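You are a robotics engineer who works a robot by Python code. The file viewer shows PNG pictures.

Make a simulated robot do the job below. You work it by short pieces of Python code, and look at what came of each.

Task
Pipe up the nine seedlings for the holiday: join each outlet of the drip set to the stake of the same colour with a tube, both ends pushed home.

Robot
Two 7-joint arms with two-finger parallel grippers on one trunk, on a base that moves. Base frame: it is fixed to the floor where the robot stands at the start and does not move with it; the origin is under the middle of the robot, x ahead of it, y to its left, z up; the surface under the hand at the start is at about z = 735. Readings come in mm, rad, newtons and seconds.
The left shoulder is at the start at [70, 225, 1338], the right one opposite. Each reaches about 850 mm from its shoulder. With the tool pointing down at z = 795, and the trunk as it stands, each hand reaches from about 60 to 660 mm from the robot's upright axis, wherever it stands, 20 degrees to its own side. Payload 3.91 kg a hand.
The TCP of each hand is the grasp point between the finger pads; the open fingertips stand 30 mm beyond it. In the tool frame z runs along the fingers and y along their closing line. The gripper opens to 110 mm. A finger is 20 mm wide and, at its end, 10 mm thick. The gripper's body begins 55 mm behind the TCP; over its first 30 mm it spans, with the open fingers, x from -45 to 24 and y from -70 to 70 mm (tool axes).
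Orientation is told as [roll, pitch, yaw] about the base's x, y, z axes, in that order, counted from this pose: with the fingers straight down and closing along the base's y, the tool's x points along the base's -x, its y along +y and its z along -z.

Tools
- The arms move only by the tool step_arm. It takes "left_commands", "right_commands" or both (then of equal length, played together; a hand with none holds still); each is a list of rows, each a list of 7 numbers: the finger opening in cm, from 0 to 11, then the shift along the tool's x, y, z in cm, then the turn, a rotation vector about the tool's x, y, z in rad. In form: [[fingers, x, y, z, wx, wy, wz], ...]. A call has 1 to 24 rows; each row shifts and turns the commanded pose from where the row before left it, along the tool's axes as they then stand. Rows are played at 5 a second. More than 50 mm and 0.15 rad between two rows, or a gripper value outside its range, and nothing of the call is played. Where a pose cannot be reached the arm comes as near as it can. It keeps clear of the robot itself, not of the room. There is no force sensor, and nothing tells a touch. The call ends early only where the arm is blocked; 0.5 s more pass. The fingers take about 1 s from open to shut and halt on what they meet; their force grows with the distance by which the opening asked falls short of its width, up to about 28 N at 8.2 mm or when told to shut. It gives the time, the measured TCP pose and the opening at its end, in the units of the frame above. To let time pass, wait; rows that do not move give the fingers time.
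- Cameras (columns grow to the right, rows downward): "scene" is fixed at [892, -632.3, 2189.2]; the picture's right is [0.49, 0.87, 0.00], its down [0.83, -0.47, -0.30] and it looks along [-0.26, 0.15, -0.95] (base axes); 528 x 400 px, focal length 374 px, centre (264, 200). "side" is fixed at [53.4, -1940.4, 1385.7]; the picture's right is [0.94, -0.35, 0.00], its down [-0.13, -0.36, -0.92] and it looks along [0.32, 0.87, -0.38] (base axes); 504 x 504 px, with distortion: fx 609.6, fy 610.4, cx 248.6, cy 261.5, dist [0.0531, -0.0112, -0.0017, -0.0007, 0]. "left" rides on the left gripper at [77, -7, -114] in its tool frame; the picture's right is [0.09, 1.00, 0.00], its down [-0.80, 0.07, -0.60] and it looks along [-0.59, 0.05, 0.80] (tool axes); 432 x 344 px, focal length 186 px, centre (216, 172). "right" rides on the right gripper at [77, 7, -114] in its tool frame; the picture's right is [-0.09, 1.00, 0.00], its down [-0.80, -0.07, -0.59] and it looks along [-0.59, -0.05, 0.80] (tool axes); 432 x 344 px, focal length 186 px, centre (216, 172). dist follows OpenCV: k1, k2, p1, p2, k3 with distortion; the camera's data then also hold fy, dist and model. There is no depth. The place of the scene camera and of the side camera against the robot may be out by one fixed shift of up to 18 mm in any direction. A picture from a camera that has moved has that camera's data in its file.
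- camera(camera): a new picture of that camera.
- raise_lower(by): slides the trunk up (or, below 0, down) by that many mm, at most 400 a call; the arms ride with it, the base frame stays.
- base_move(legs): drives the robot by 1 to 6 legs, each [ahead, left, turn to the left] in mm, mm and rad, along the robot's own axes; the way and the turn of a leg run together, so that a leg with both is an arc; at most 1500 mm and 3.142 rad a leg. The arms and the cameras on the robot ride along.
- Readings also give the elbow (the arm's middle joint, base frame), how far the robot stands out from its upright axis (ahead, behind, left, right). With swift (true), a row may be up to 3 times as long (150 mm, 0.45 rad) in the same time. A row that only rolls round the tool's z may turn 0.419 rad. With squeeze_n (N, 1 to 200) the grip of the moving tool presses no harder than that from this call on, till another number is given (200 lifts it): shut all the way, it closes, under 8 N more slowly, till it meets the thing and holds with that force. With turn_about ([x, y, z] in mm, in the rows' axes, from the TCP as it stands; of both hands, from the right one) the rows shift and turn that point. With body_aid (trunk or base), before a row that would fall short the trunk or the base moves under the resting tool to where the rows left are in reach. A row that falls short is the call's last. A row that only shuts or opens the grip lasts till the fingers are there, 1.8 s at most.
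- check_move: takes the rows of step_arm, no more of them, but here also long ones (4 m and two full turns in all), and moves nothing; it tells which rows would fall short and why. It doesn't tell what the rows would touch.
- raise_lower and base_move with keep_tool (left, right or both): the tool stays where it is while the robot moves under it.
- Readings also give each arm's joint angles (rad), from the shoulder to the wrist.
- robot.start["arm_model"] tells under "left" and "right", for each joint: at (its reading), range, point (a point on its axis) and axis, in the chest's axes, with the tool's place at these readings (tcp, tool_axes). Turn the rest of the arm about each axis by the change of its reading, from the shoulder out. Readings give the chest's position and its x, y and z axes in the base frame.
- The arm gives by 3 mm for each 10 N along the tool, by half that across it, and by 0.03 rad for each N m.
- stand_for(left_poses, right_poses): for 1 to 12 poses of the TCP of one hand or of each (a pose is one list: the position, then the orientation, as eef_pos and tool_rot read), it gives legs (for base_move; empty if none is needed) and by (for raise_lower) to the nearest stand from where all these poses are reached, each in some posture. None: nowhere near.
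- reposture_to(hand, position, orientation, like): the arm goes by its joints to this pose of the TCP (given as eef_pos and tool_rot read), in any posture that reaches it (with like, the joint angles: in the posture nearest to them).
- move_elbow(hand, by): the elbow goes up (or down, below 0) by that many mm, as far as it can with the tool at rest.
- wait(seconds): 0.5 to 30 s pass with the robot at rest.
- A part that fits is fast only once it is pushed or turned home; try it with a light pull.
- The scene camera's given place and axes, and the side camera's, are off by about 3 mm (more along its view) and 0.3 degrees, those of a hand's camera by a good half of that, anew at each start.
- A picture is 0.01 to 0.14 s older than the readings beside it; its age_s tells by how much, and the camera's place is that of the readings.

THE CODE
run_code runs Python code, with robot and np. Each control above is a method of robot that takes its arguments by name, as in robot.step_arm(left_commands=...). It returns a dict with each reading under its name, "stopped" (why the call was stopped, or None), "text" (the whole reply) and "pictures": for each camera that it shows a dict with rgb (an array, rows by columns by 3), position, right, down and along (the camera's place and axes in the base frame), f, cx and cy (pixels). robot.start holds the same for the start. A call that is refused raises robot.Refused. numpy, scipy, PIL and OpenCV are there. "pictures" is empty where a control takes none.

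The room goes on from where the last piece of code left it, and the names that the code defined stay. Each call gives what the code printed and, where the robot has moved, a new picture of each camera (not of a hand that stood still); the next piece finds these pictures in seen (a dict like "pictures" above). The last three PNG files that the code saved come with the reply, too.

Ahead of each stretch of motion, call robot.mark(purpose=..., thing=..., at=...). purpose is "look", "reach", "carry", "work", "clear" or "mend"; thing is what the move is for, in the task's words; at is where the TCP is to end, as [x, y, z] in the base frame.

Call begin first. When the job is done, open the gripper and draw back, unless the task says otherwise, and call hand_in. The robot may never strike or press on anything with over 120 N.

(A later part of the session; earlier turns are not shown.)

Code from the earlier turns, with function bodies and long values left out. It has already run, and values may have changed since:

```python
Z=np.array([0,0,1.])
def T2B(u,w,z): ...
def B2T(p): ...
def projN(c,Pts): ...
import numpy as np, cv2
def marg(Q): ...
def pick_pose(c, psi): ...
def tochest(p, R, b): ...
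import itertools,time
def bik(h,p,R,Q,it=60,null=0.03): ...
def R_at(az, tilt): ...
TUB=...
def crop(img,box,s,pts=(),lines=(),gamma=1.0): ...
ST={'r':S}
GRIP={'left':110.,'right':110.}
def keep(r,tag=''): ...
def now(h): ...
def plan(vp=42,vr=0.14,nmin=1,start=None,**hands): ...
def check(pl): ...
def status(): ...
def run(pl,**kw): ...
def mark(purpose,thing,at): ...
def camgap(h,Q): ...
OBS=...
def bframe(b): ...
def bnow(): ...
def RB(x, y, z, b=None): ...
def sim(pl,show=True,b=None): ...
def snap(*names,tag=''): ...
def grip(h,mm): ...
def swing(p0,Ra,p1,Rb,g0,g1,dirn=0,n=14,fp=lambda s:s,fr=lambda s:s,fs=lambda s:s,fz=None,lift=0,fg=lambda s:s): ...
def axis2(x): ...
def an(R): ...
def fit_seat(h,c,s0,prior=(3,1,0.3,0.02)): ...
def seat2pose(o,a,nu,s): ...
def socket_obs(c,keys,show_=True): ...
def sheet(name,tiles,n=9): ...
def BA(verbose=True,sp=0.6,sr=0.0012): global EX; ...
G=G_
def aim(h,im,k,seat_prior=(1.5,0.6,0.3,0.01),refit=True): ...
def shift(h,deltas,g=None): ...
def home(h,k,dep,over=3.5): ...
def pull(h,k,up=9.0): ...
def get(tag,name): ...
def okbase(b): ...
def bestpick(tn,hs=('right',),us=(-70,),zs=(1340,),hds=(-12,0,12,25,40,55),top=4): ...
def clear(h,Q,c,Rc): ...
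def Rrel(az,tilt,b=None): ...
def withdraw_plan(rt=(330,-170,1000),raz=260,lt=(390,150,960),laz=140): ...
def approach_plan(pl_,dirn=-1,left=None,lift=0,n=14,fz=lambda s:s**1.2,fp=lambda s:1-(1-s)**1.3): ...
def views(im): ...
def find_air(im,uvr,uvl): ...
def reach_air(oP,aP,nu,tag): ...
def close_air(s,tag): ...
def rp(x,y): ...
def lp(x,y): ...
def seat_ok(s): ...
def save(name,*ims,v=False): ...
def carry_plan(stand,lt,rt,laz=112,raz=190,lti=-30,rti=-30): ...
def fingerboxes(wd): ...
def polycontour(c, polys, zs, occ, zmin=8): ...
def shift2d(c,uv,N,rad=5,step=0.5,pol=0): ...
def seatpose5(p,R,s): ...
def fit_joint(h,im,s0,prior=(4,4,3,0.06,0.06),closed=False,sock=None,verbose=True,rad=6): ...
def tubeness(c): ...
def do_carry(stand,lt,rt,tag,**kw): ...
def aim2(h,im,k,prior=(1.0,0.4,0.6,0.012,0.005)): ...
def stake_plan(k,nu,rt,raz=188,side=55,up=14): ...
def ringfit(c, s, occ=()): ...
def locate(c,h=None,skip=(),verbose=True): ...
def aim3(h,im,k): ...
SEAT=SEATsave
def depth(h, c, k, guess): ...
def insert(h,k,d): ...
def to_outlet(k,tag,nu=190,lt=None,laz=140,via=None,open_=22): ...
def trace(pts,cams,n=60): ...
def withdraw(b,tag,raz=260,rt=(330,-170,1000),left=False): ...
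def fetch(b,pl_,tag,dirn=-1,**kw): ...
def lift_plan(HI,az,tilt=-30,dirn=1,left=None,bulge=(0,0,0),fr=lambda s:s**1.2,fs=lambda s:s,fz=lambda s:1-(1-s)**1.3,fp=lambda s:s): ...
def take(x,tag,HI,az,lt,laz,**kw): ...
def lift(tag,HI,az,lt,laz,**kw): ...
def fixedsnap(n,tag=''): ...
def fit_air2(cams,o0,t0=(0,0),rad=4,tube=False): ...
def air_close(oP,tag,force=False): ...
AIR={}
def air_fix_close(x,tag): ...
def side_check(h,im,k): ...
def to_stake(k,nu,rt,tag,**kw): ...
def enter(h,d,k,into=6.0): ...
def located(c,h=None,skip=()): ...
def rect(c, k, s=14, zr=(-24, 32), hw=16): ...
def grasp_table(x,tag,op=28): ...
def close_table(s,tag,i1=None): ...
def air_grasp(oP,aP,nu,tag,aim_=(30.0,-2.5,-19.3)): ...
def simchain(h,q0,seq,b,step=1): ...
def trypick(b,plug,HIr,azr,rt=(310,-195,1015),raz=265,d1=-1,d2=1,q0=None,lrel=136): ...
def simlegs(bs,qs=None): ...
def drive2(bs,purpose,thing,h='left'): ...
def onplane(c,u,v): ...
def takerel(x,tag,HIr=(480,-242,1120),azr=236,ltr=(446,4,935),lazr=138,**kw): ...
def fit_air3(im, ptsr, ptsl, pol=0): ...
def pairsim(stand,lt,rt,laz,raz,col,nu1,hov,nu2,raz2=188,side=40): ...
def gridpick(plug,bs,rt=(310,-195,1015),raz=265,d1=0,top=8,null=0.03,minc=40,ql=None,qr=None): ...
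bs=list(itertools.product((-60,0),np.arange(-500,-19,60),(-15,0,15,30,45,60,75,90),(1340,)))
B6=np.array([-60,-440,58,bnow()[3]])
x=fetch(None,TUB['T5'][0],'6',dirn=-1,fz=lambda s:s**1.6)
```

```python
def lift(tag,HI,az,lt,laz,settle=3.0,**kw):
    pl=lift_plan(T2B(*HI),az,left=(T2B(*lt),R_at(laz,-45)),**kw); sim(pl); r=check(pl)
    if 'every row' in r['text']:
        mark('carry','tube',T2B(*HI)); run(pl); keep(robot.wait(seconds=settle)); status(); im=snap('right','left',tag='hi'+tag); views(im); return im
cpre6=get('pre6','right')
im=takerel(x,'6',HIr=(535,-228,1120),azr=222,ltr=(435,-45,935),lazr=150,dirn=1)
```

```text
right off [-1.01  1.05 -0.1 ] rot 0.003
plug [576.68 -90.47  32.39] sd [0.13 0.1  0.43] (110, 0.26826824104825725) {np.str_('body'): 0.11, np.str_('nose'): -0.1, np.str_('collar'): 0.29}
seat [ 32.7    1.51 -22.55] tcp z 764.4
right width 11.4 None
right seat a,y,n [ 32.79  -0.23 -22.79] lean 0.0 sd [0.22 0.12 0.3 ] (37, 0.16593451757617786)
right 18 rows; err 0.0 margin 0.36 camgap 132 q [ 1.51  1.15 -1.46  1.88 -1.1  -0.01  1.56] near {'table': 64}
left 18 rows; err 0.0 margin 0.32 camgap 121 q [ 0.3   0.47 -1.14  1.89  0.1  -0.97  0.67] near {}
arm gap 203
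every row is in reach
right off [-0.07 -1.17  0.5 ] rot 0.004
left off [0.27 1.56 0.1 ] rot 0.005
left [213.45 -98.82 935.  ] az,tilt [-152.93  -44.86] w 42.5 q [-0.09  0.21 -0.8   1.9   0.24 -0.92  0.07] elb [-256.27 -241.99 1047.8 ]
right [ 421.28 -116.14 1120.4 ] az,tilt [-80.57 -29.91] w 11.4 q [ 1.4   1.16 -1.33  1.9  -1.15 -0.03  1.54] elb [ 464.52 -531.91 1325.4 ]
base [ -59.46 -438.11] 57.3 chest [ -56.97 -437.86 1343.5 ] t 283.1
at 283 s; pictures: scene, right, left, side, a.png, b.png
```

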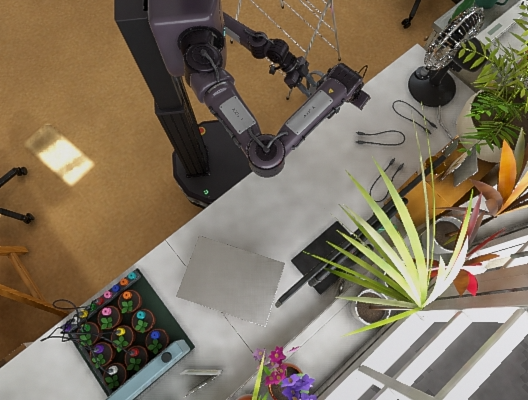

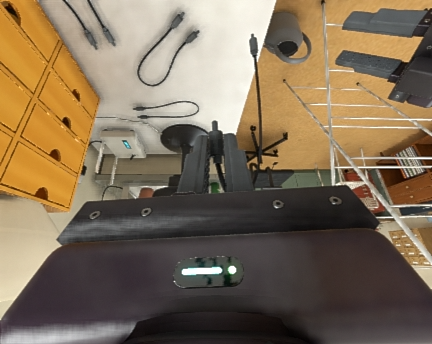

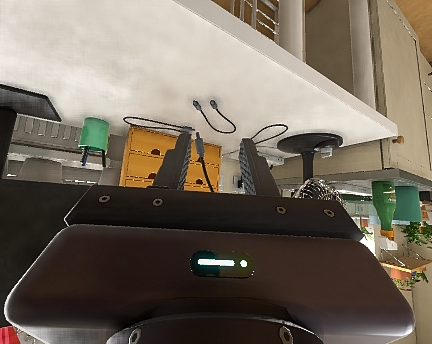

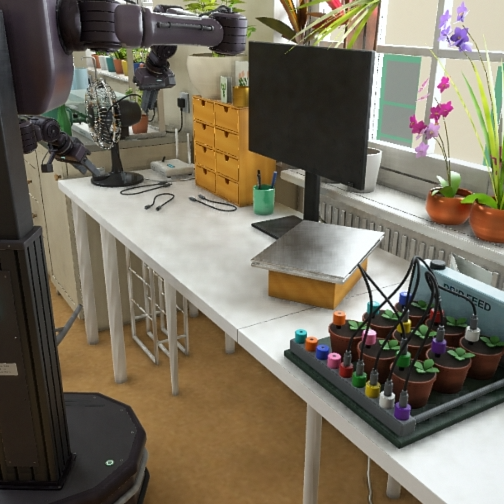

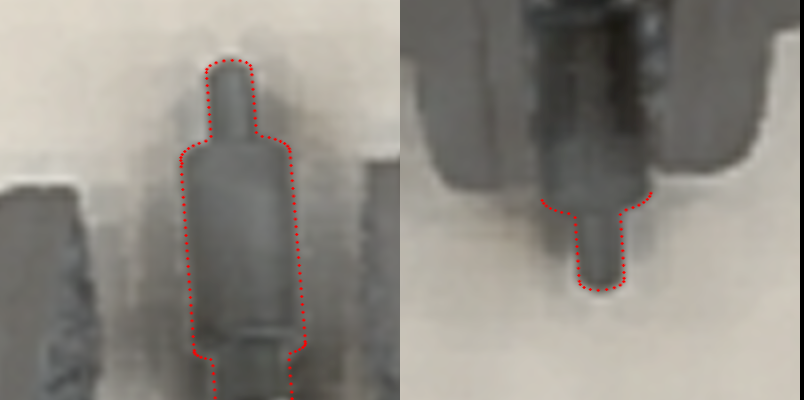

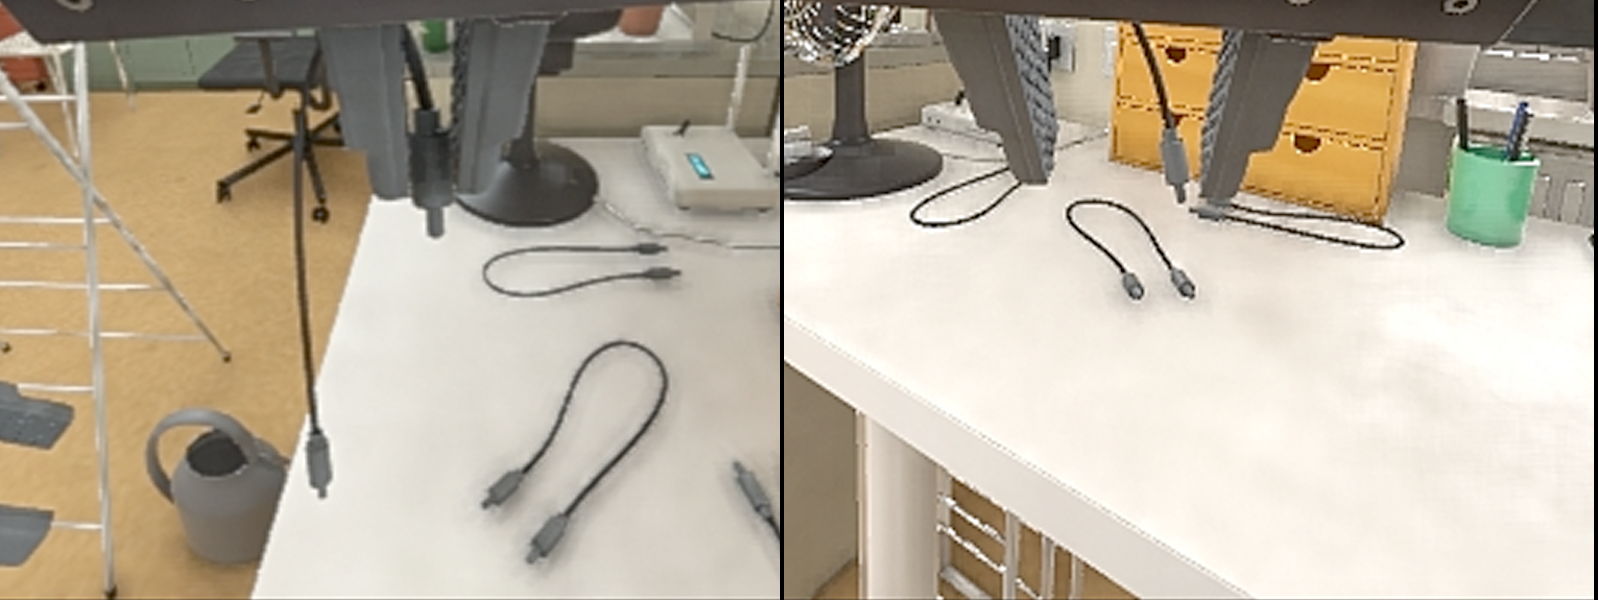

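```python
ima=im; im=snap('right','left',tag='hi6b')
_=fit_air3(ima,[(323,497),(316,434)],[(1181,202),(1169,128)],pol=1)
oP,aP,ims=fit_air3(im,[(323,497),(316,434)],[(1181,202),(1169,128)],pol=1); save('a.png',*ims)
```

```text
manual [345.43 -56.91 870.49] [  2.1  -15.08] [ 0.3  0.8 -0.   0.4 -0.7  0.1 -0.4 -1. ]
shoulder [345.45 -56.48 870.13] lean [  2.9  -14.81] (122, 0.2787970721142228)
manual [345.43 -56.91 870.49] [  2.1  -15.08] [ 0.3  0.8 -0.   0.4 -0.7  0.1 -0.4 -1. ]
shoulder [345.45 -56.48 870.14] lean [  2.85 -14.85] (122, 0.28138769519199813)
at 283 s; pictures: a.png
```

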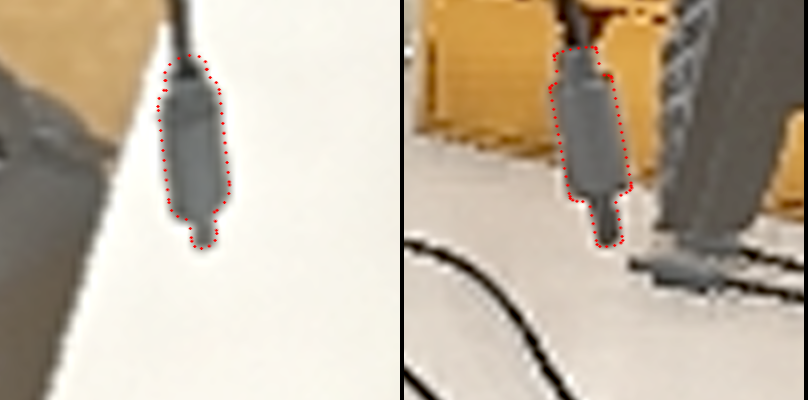

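```python
def air_grasp(oP,aP,nu,tag,aim_=(29.6,-0.5,-19.4)):
    pg,Rg=seat2pose(oP,aP,nu,list(aim_)); n_=an(Rg)[:,2]
    pl=plan(left=swing(*now('left'),pg+n_*40,Rg,GRIP['left'],40,n=6)+[(pg,Rg,36)],vp=32); sim(pl); r=check(pl)
    if 'every row' not in r['text']: return False
    mark('reach','tube',pg); run(pl)
    im=snap('right','left',tag='air'+tag); p,R=now('left'); s0=(oP-p)@an(R)
    x,cov,T=fit_joint('left',im,np.r_[s0,0,0]); AIR['x']=x; e=(pg-p)@an(R); xm=x[:3]-e*0.7; print('if the arm settles',x[:3]-e)
    if not(30.8<xm[0]<35 and abs(x[1])<6 and -22<xm[2]<-14.5 and abs(x[3])<0.13):
        save('a.png',*T); print('NOT CLOSING'); return False
    grip('left',0); im=snap('right','left',tag='airc'+tag)
    x2,cov,T2=fit_joint('left',im,[xm[0],-0.2,xm[2],x[3],0],closed=True,prior=(2.5,0.4,1.0,0.02,0.008),rad=4)
    SEAT['left']=np.array([x2[0],x2[1],(xm[2]+x2[2])/2,(x[3]+x2[3])/2]); save('a.png',*T,*T2); print(SEAT['left']); return True
good6=air_grasp(oP,axis2(np.tan(np.radians([2.5,-14]))),207,'6'); print(good6)
```

```text
left 6 rows; err 0.0 margin 0.35 camgap 114 q [ 0.26 -0.05 -0.62  1.34 -0.29 -0.81  0.51] near {}
arm gap 132
every row is in reach
left off [-1.8  -1.07  0.32] rot 0.005
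left seat [ 29.12  -0.66 -20.36] lean n,y [ 1.92 -1.09] sd [0.17 0.09 0.49] shift [ 0.87 -1.99 -3.07] {'p1': (120, 0.34), 'f2': (49, 0.44), 'p2': (11, 0.28)}
if the arm settles [ 28.98  -0.87 -18.26]
NOT CLOSING
False
at 285 s; pictures: scene, left, side, a.png
```

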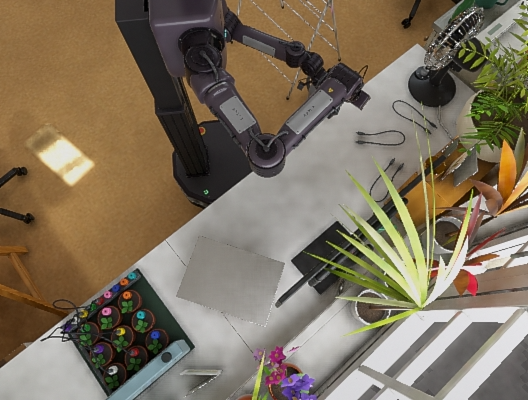

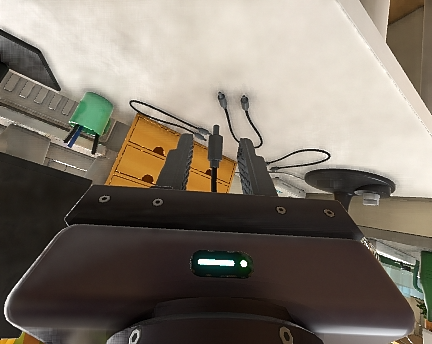

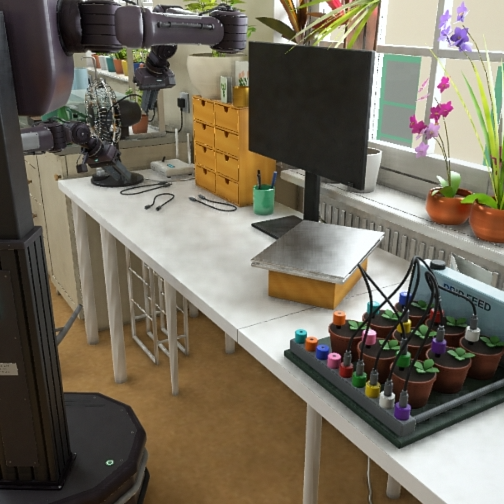

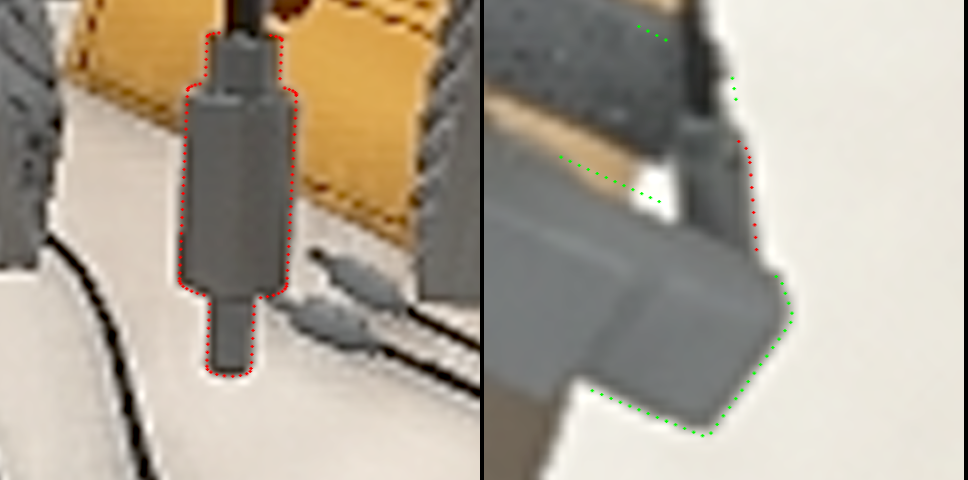

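```python
x=AIR['x'].copy(); x[0]-=0.5; x[2]=-19.6
air_fix_close(x,'6')
```

```text
left off [ 0.72 -1.23 -1.29] rot 0.005
left width 11.3 None
left seat [ 32.79  -0.31 -18.87] lean n,y [ 1.54 -0.07] sd [0.3  0.11 0.6 ] shift [0.58 0.08 1.32] {'p1': (46, 0.24), 'f2': (26, 0.31), 'p2': (8, 0.34)}
[ 32.79  -0.31 -18.87   0.03]
at 287 s; pictures: scene, left, side, a.png
```

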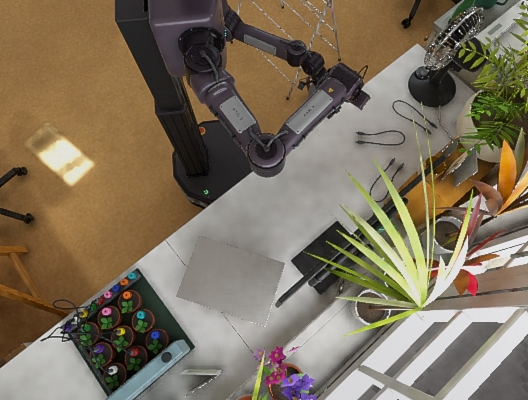

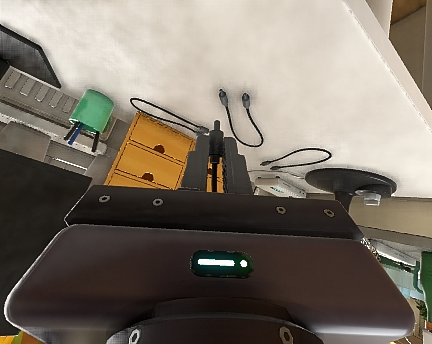

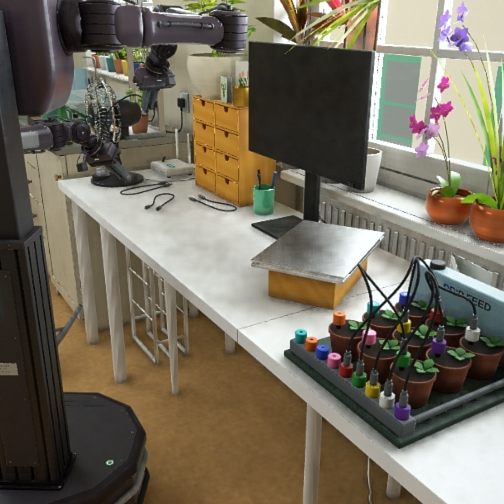

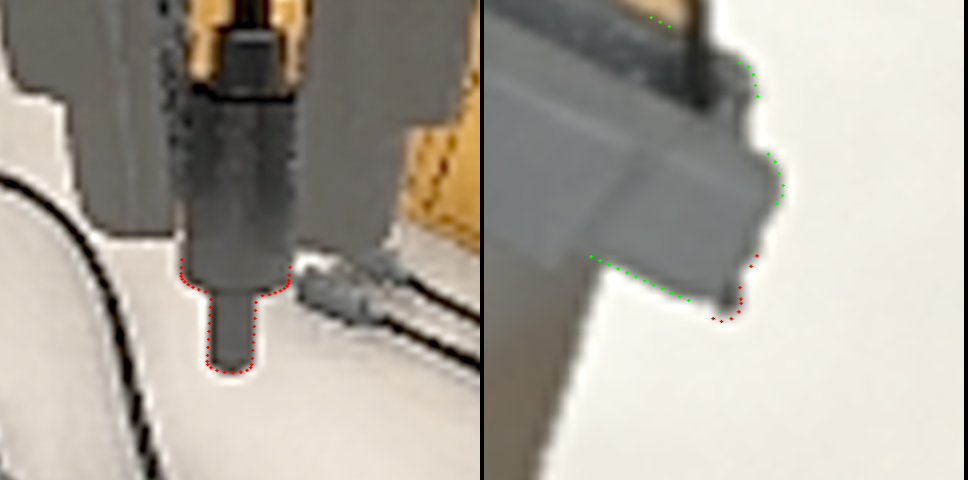

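```python
for st in ((-120,-975,-14),(-120,-990,-20)):
    print(st); q=pairsim(st,(400,-1080,1000),(255,-1212,1045),100,186,'pink',92,(255,-1212,985),184,raz2=184)
    simlegs([(-120,-700,15),st],q); simlegs([st],q)
```

```text
(-120, -975, -14)
 carry left err 2.2 marg 0.01 camgap 118 q [ 0.63  0.28 -0.51  1.48 -1.46 -0.72  0.88] near {}
 carry right err 0.0 marg 0.21 camgap 161 q [ 1.51  1.   -1.77  2.3  -1.04 -0.59  2.36] near {}
 gap 109.0 plugs 201.0
 stake err 0.0 marg 0.09 camgap 135 q [ 0.8   0.29 -1.23  1.07 -0.66 -0.02  0.61] near {'set': 52, 'tubes': -15}
 hover err 0.0 marg 0.21 camgap 150 q [ 0.73  1.15 -1.41  2.27 -0.28 -0.89  1.52] near {'tubes': 41} gap 81.0 plugs 184.0
 outlet err 0.0 marg 0.30 camgap 140 q [ 0.4   0.68 -1.35  1.66  0.23 -0.69  0.98] near {'set': 8, 'tubes': -13}
legs [[-206.61, -175.49, -0.74], [-2.43, -277.95, -0.51]] u -120 -55 {'left': {'tubes': 71}, 'right': {'leaves': 91, 'tubes': 27}}
legs [[-271.06, -504.15, -1.24]] u -120 -1 {'left': {'tubes': 71}, 'right': {'leaves': 74, 'tubes': 13}}
(-120, -990, -20)
 carry left err 2.1 marg 0.01 camgap 118 q [ 0.55  0.46 -0.45  1.63 -1.46 -0.64  0.96] near {}
 carry right err 0.0 marg 0.29 camgap 161 q [ 1.57  0.78 -1.81  2.22 -1.03 -0.57  2.41] near {}
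 gap 109.0 plugs 201.0
 stake err 0.0 marg 0.09 camgap 139 q [ 0.72  0.49 -1.17  1.24 -0.63 -0.04  0.65] near {'set': 52, 'tubes': -15}
 hover err 0.0 marg 0.29 camgap 151 q [ 0.84  0.97 -1.48  2.2  -0.39 -0.92  1.58] near {'tubes': 41} gap 81.0 plugs 184.0
 outlet err 0.0 marg 0.37 camgap 140 q [ 0.46  0.55 -1.41  1.58  0.18 -0.7   0.96] near {'set': 8, 'tubes': -13}
legs [[-206.61, -175.49, -0.74], [12.85, -294.28, -0.61]] u -120 -55 {'left': {'tubes': 71}, 'right': {'leaves': 99, 'tubes': 27}}
legs [[-252.33, -539.06, -1.35]] u -120 10 {'left': {'tubes': 71}, 'right': {'leaves': 66, 'tubes': 13}}
at 287 s; pictures: none, as the robot has not moved
```

```python
def do_carry(stand,lt,rt,tag,via=(),**kw):
    pl,good_=carry_plan(stand,lt,rt,**kw)
    if not good_: return None
    mark('carry','tube',pl['left'][1][-1][0]); run(pl); drive2(list(via)+[stand],'carry','tube')
    im=snap('right','left','side','scene',tag='stand'+tag)
    s_l,i1=fit_seat('left',im['left'],SEAT['left'],prior=(2.0,0.4,0.1,0.005)); s_r,i2=fit_seat('right',im['right'],SEAT['right'],prior=(2.0,0.4,0.1,0.005)); print(SEAT)
    save('a.png',crop(im['side']['rgb'],(300,150,504,450),3,gamma=0.8),crop(im['scene']['rgb'],(0,220,200,400),5,gamma=0.8))
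    return im
STAND=np.array([-120,-985,-17,bnow()[3]])
im=do_carry(STAND,(400,-1080,990),(255,-1212,1045),'6',via=[(-120,-700,15)],laz=106,raz=186,lti=-38)
```

```text
left 7 rows; err 0.0 margin 0.10 camgap 118 q [ 0.35  0.22 -0.19  1.63 -1.37 -0.82  0.69] near {}
right 7 rows; err 0.0 margin 0.25 camgap 161 q [ 1.54  0.88 -1.79  2.26 -1.05 -0.58  2.4 ] near {}
arm gap 103
every row is in reach
plug gap [230, 211, 200, 194, 195, 200, 203]
left {'tubes': 71}
right {'leaves': 69, 'tubes': 25}
leg [-262.93 -524.07   -1.3 ] u range -120.0 5.0 end [-120.  -985.   -17.  1342.7]
left off [-0.51  0.77  2.4 ] rot 0.005
right off [-2.35  0.84  0.6 ] rot 0.006
legs [[-207.31, -177.28, -0.74], [5.04, -288.69, -0.56]] u -120 -55 {'left': {'tubes': 72}, 'right': {'leaves': 98, 'tubes': 32}}
None
left [  395.37 -1085.29   992.1 ] az,tilt [106.12 -37.93] w 11.4 q [ 0.31  0.09 -0.06  1.64 -1.47 -0.95  0.65] elb [ 123.64 -799.6  1061.3 ]
right [  251.64 -1217.37  1045.2 ] az,tilt [-173.76  -30.2 ] w 11.4 q [ 1.28  0.92 -1.5   2.27 -1.18 -0.64  2.34] elb [   -4.25 -1496.25  1288.6 ]
base [-124.35 -990.95] -17.2 chest [-117.06 -990.57 1341.2 ] t 293.7
left seat a,y,n [ 32.62  -0.12 -18.87] lean 1.7 sd [0.17 0.12 0.1 ] (44, 0.3513334995541467)
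right seat a,y,n [ 33.28  -0.24 -22.79] lean -0.0 sd [0.23 0.13 0.1 ] (41, 0.3366222039625219)
{'left': array([ 32.79,  -0.31, -18.87,   0.03]), 'right': array([ 32.79,  -0.23, -22.79,   0.  ])}
at 294 s; pictures: scene, right, left, side, a.png
```

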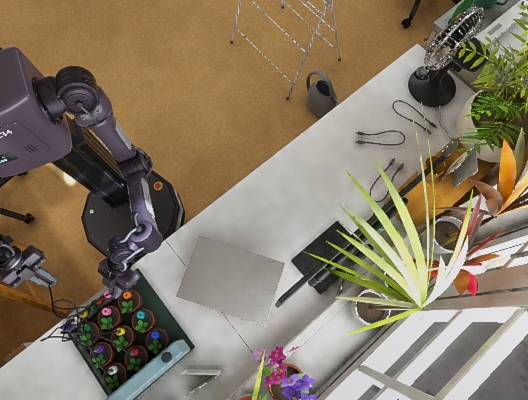

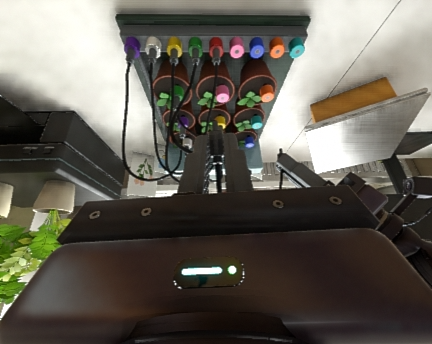

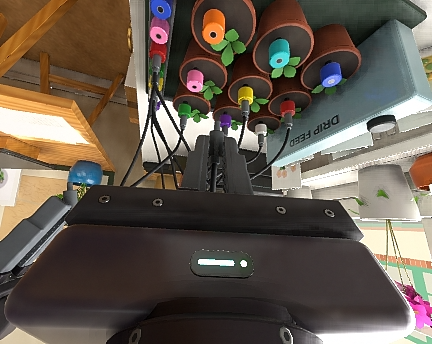

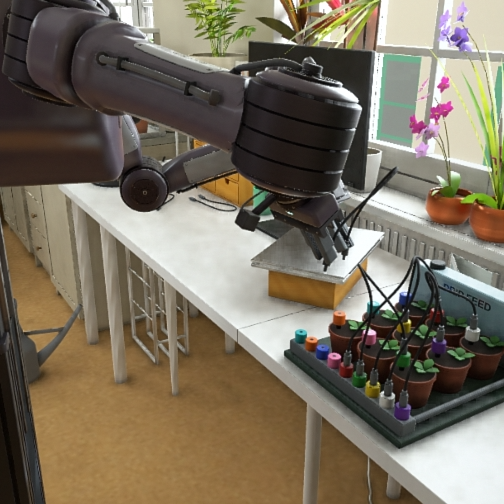

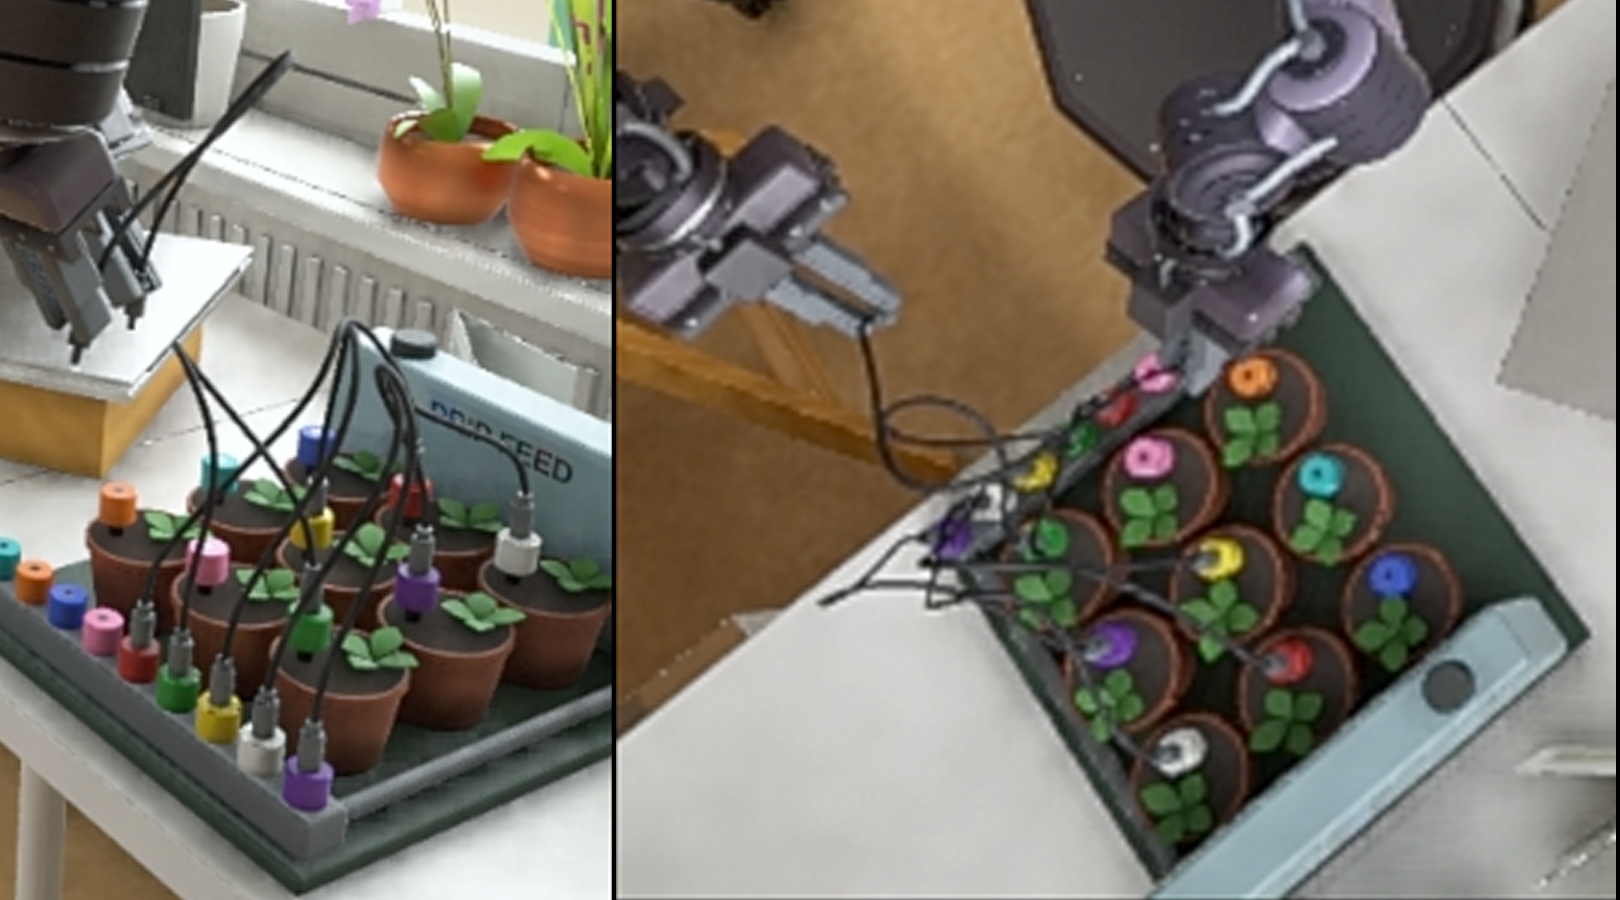

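```python
k='s_pink'
im,d=to_stake(k,95,(252,-1190,985),'6',raz=184,side=35)
```

```text
left 7 rows; err 0.0 margin 0.09 camgap 120 q [ 0.4   0.15 -0.44  1.2  -0.94 -0.49  0.18] near {'set': 70, 'tubes': -15}
right 7 rows; err 0.0 margin 0.25 camgap 154 q [ 1.    0.97 -1.66  2.24 -0.36 -0.98  1.7 ] near {'tubes': 44}
arm gap 64
every row is in reach
plug gap [197, 189, 184, 180, 176, 172, 171]
left off [1.62 2.23 0.74] rot 0.004
right off [ 0.28  0.68 -0.4 ] rot 0.002
left seat a,y,n [ 32.85  -0.18 -18.87] lean 1.8 sd [0.19 0.13 0.1 ] (44, 0.48585170794732285)
left pose error [ 0.04 -1.34 -1.03] [ 2.79 -1.39 -0.82] sd [0.25 0.49 0.39] {'o_pink': (0.2, -1.3), 's_orange': (-0.2, 0.5), 's_pink': (-0.0, 0.0)}
tip to hole: y -1.77 n -0.70 down 7.23 axis lean [ 0.09 -0.05]
two-view: seat [ 32.43  -0.18 -17.55] y -1.77 n -1.89 down 7.58
at 296 s; pictures: scene, right, left, side, a.png
```

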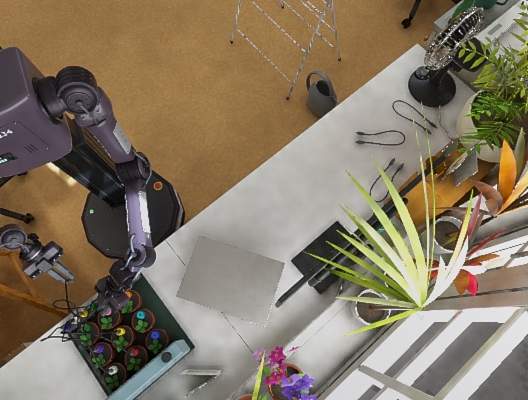

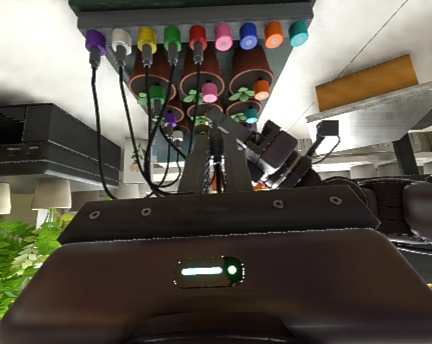

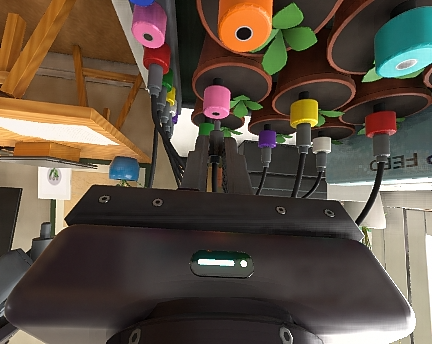

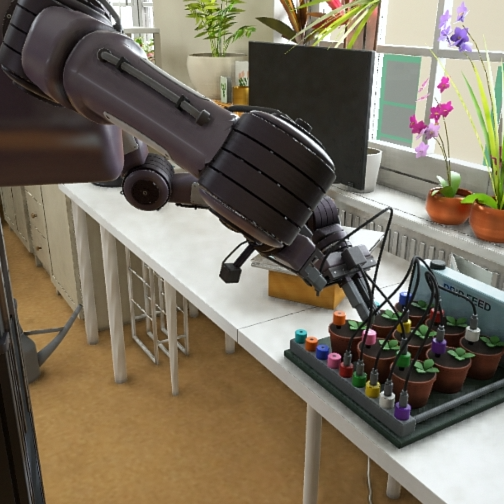

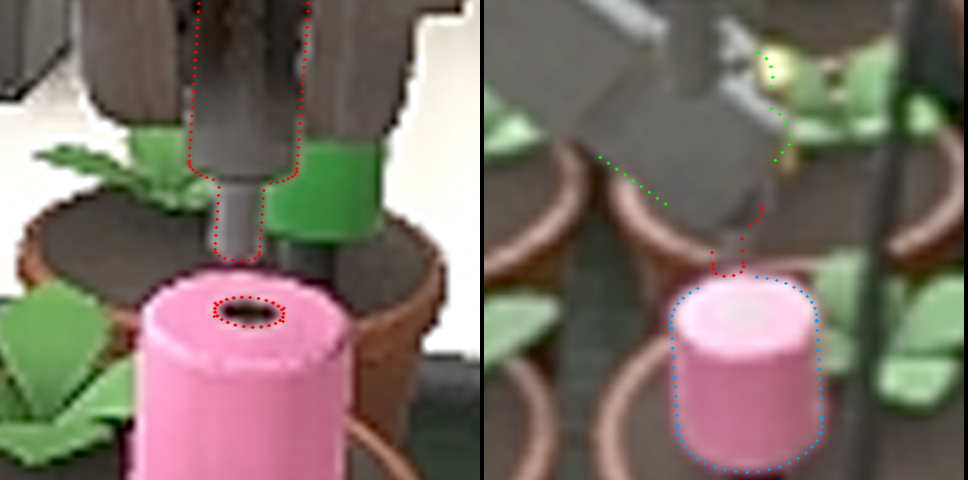

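```python
def siderect(c,k,s=16,zr=(-24,34),hw=20,g=0.5):
    v=c['position']-G[k]; e=np.array([-v[1],v[0],0]); e/=np.linalg.norm(e); zz=np.arange(zr[1],zr[0],-1/s); yy=np.arange(-hw,hw,1/s)
    X=G[k]+zz[:,None,None]*Z+yy[None,:,None]*e; uv=projN(c,X).astype(np.float32)-0.5
    t=cv2.remap((255*(c['rgb']/255.)**g).astype(np.uint8),uv[...,0],uv[...,1],cv2.INTER_CUBIC)
    for y_ in (-11.5,-2.5,0,2.5,11.5):
        for z_ in np.arange(zr[0],zr[1],2): cv2.circle(t,(int((y_+hw)*s),int((zr[1]-z_)*s)),1,(255,0,0),-1)
    return t,e
cw=located(im['right'],'right'); t,e=siderect(cw,k); print(B2T(e),an(now('left')[1])[:,2]@e); save('a.png',t)
```

```text
[ 0. -1.  0.] -0.9960059271289332
at 296 s; pictures: a.png
```

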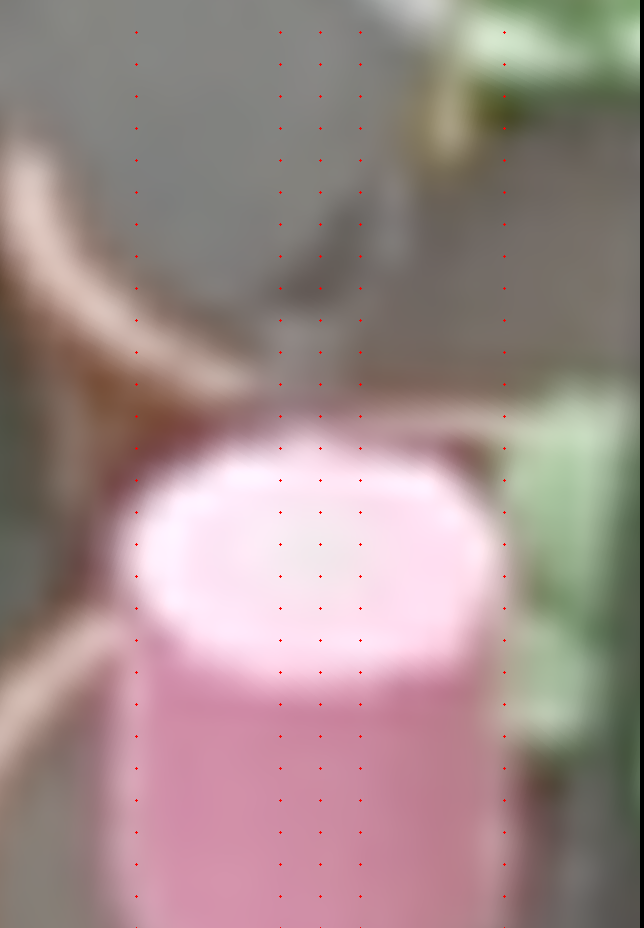

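```python
okk,T=insert('left',k,d); save('a.png',*T); print(okk)
cw=located(get('pull','left')); save('b.png',*[rect(cw,q) for q in ('s_pink','s_yellow','s_red')])
```

```text
left off [-0.62 -0.65  1.43] rot 0.002
depth 4.6 (sd 0.5, 2 sockets) y -0.0 n -0.1
left off [0.6  2.13 1.95] rot 0.009
depth 10.4 (sd 0.5, 2 sockets) y -0.0 n -0.1
left off [-0.56 -0.3  -5.9 ] rot 0.018
True
at 300 s; pictures: scene, left, side, a.png, b.png
```

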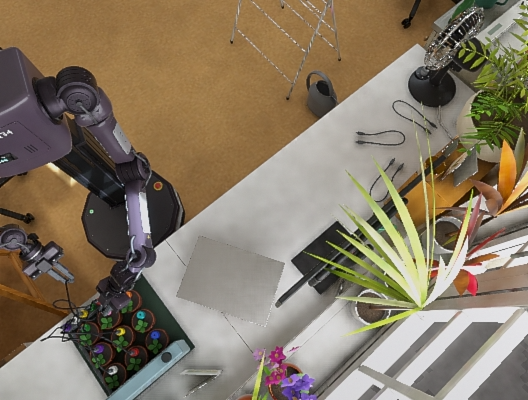

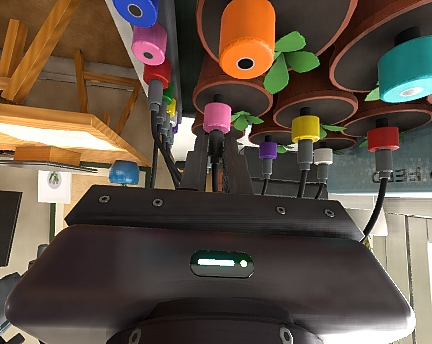

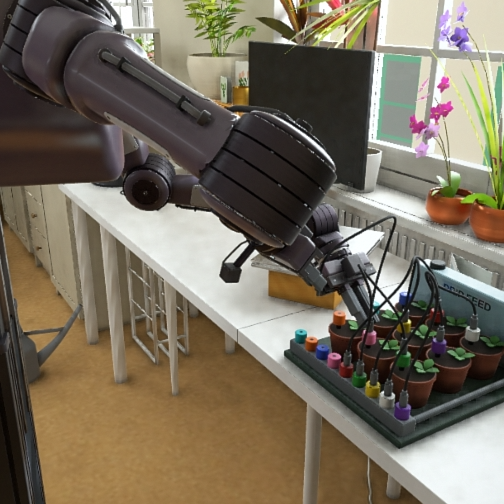

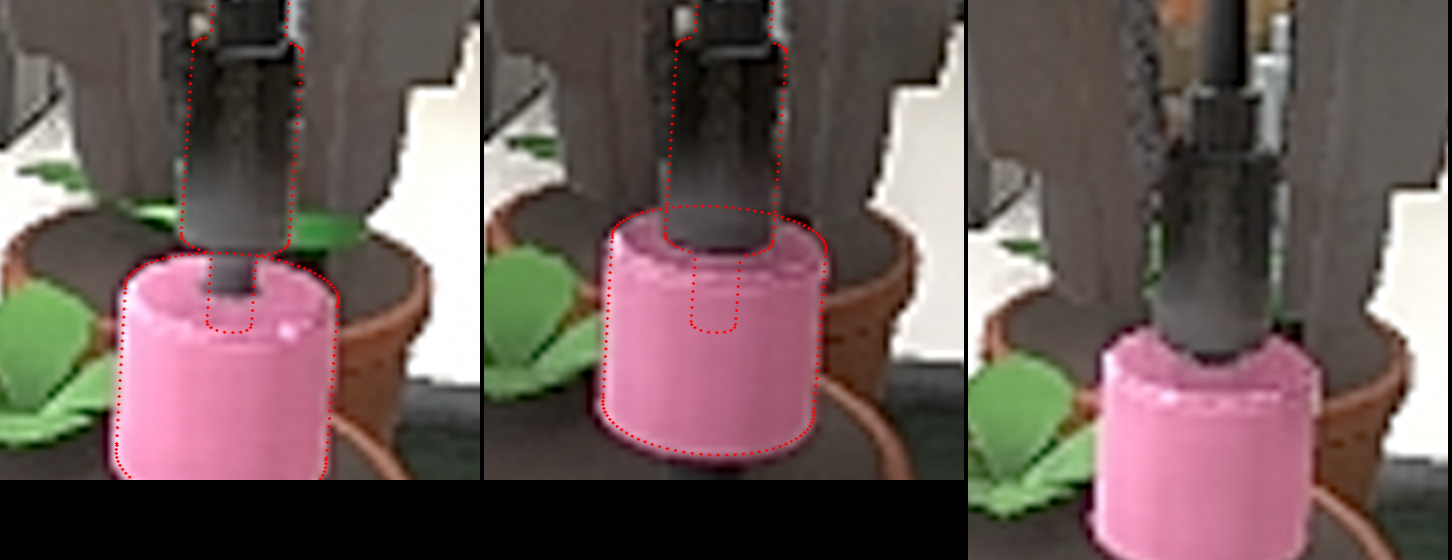

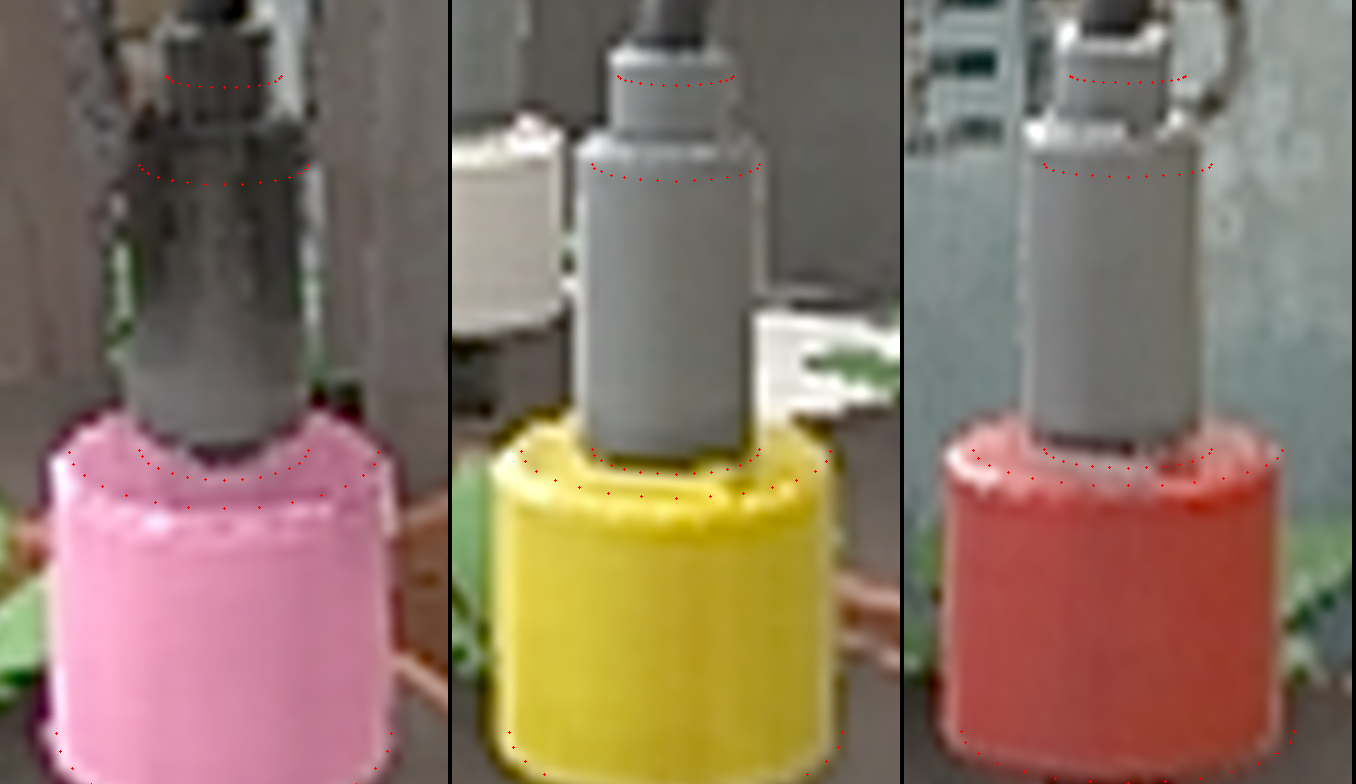

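```python
ch=located(get('home','left')); cn=located(snap('left',tag='chk6')['left'])
save('b.png',rect(ch,'s_pink'),rect(ch,'s_yellow'),rect(cn,'s_pink'),rect(cn,'s_yellow'))
for t_ in ('in','home','pull','chk6'):
    c=get(t_,'left'); print(t_,B2T(c['tp']),B2T(located(c)['tp']))
print(ST['r']['left_gripper_width'])
```

```text
in [  391.46 -1170.4    877.6 ] [  392.16 -1171.03   876.62]
home [  392.06 -1168.28   870.6 ] [  392.18 -1170.76   870.58]
pull [  391.5  -1168.58   873.7 ] [  392.53 -1170.42   873.23]
chk6 [  391.5  -1168.58   873.7 ] [  392.53 -1170.42   873.23]
12.5
at 300 s; pictures: b.png
```

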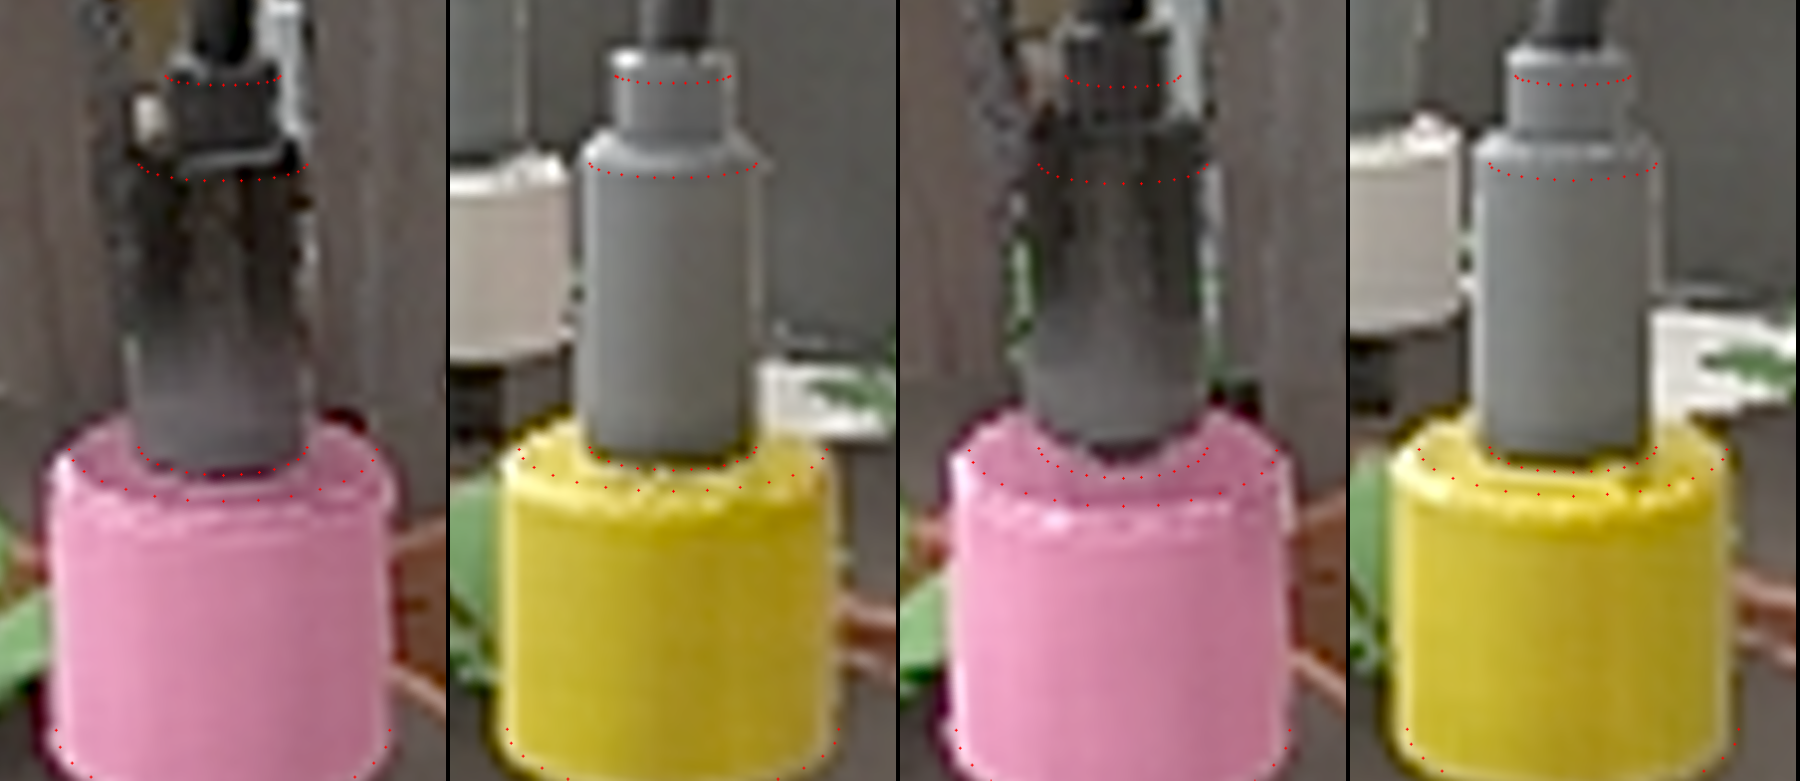

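```python
p,R=now('left'); mark('mend','tube',p-Z*3)
grip('left',0)
run(shift('left',[-Z*8.5*f for f in (0.35,0.3,0.2,0.15)]+[Z*0]))
c=snap('left',tag='home6b')['left']; dep,t=depth('left',c,k,10); ch=located(c); print(B2T(c['tp']),B2T(ch['tp']))
save('b.png',t,rect(ch,'s_pink'),rect(ch,'s_yellow'))
```

```text
left width 11.5 None
left off [ 1.1  -1.22  6.4 ] rot 0.012
depth 9.6 (sd 0.5, 2 sockets) y -0.7 n -0.4
[  392.91 -1169.76   872.  ] [  392.87 -1170.57   871.47]
at 302 s; pictures: scene, side, b.png
```

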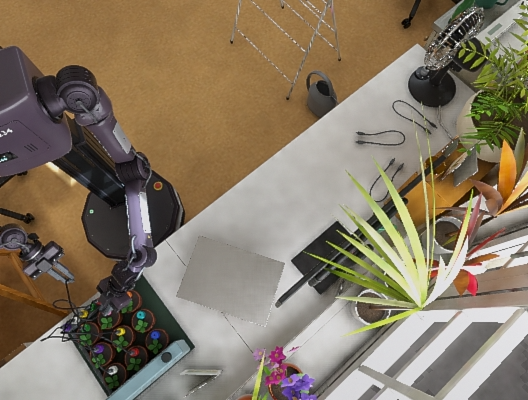

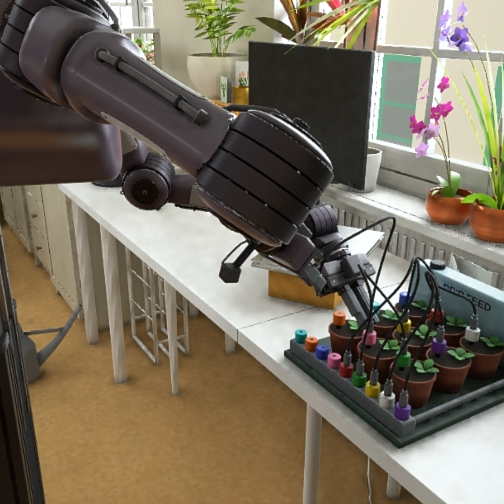

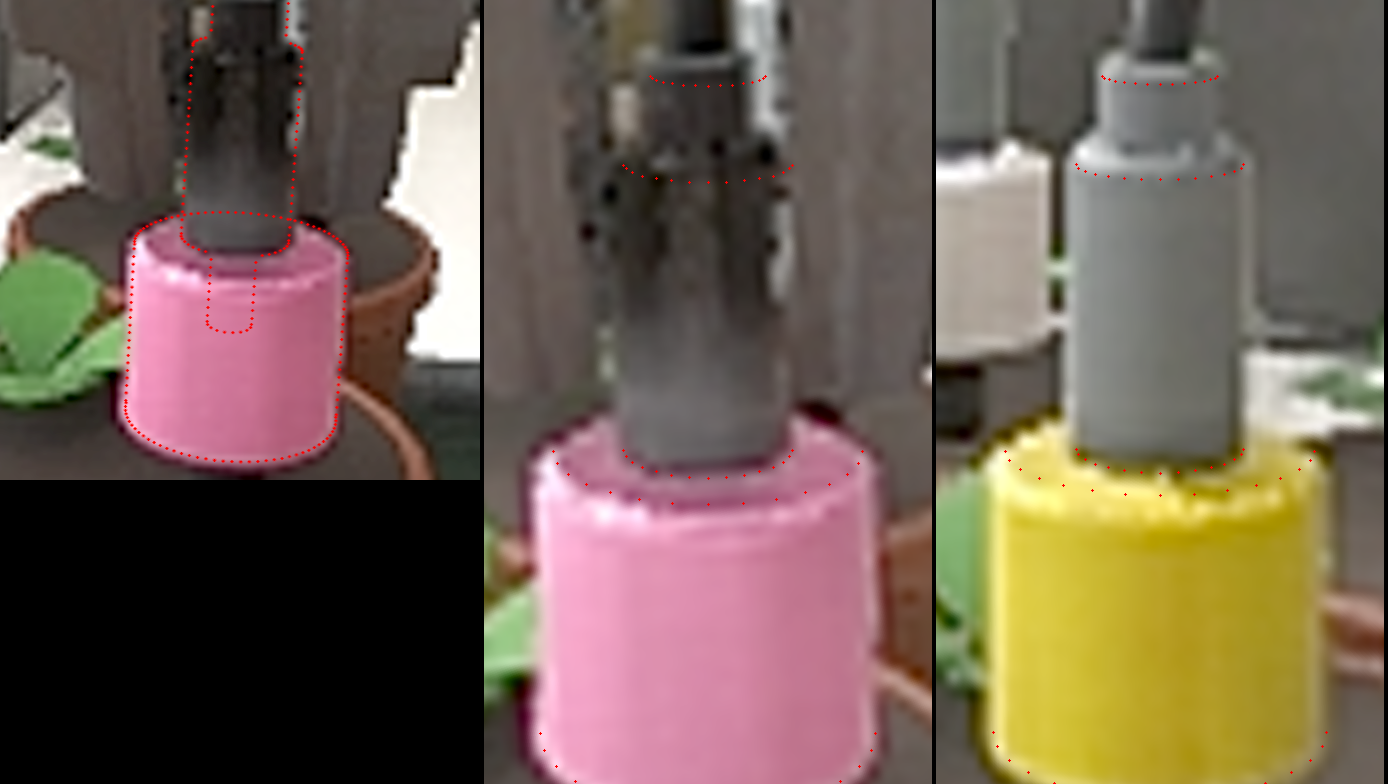

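```python
t=pull('left',k); cn=located(get('pull','left')); print(B2T(cn['tp']),ST['r']['left_gripper_width'])
save('b.png',t,rect(cn,'s_pink'),rect(cn,'s_yellow'))
```

```text
left off [-1.    0.08 -9.5 ] rot 0.018
[  392.9  -1171.14   871.92] 11.5
at 303 s; pictures: scene, side, b.png
```

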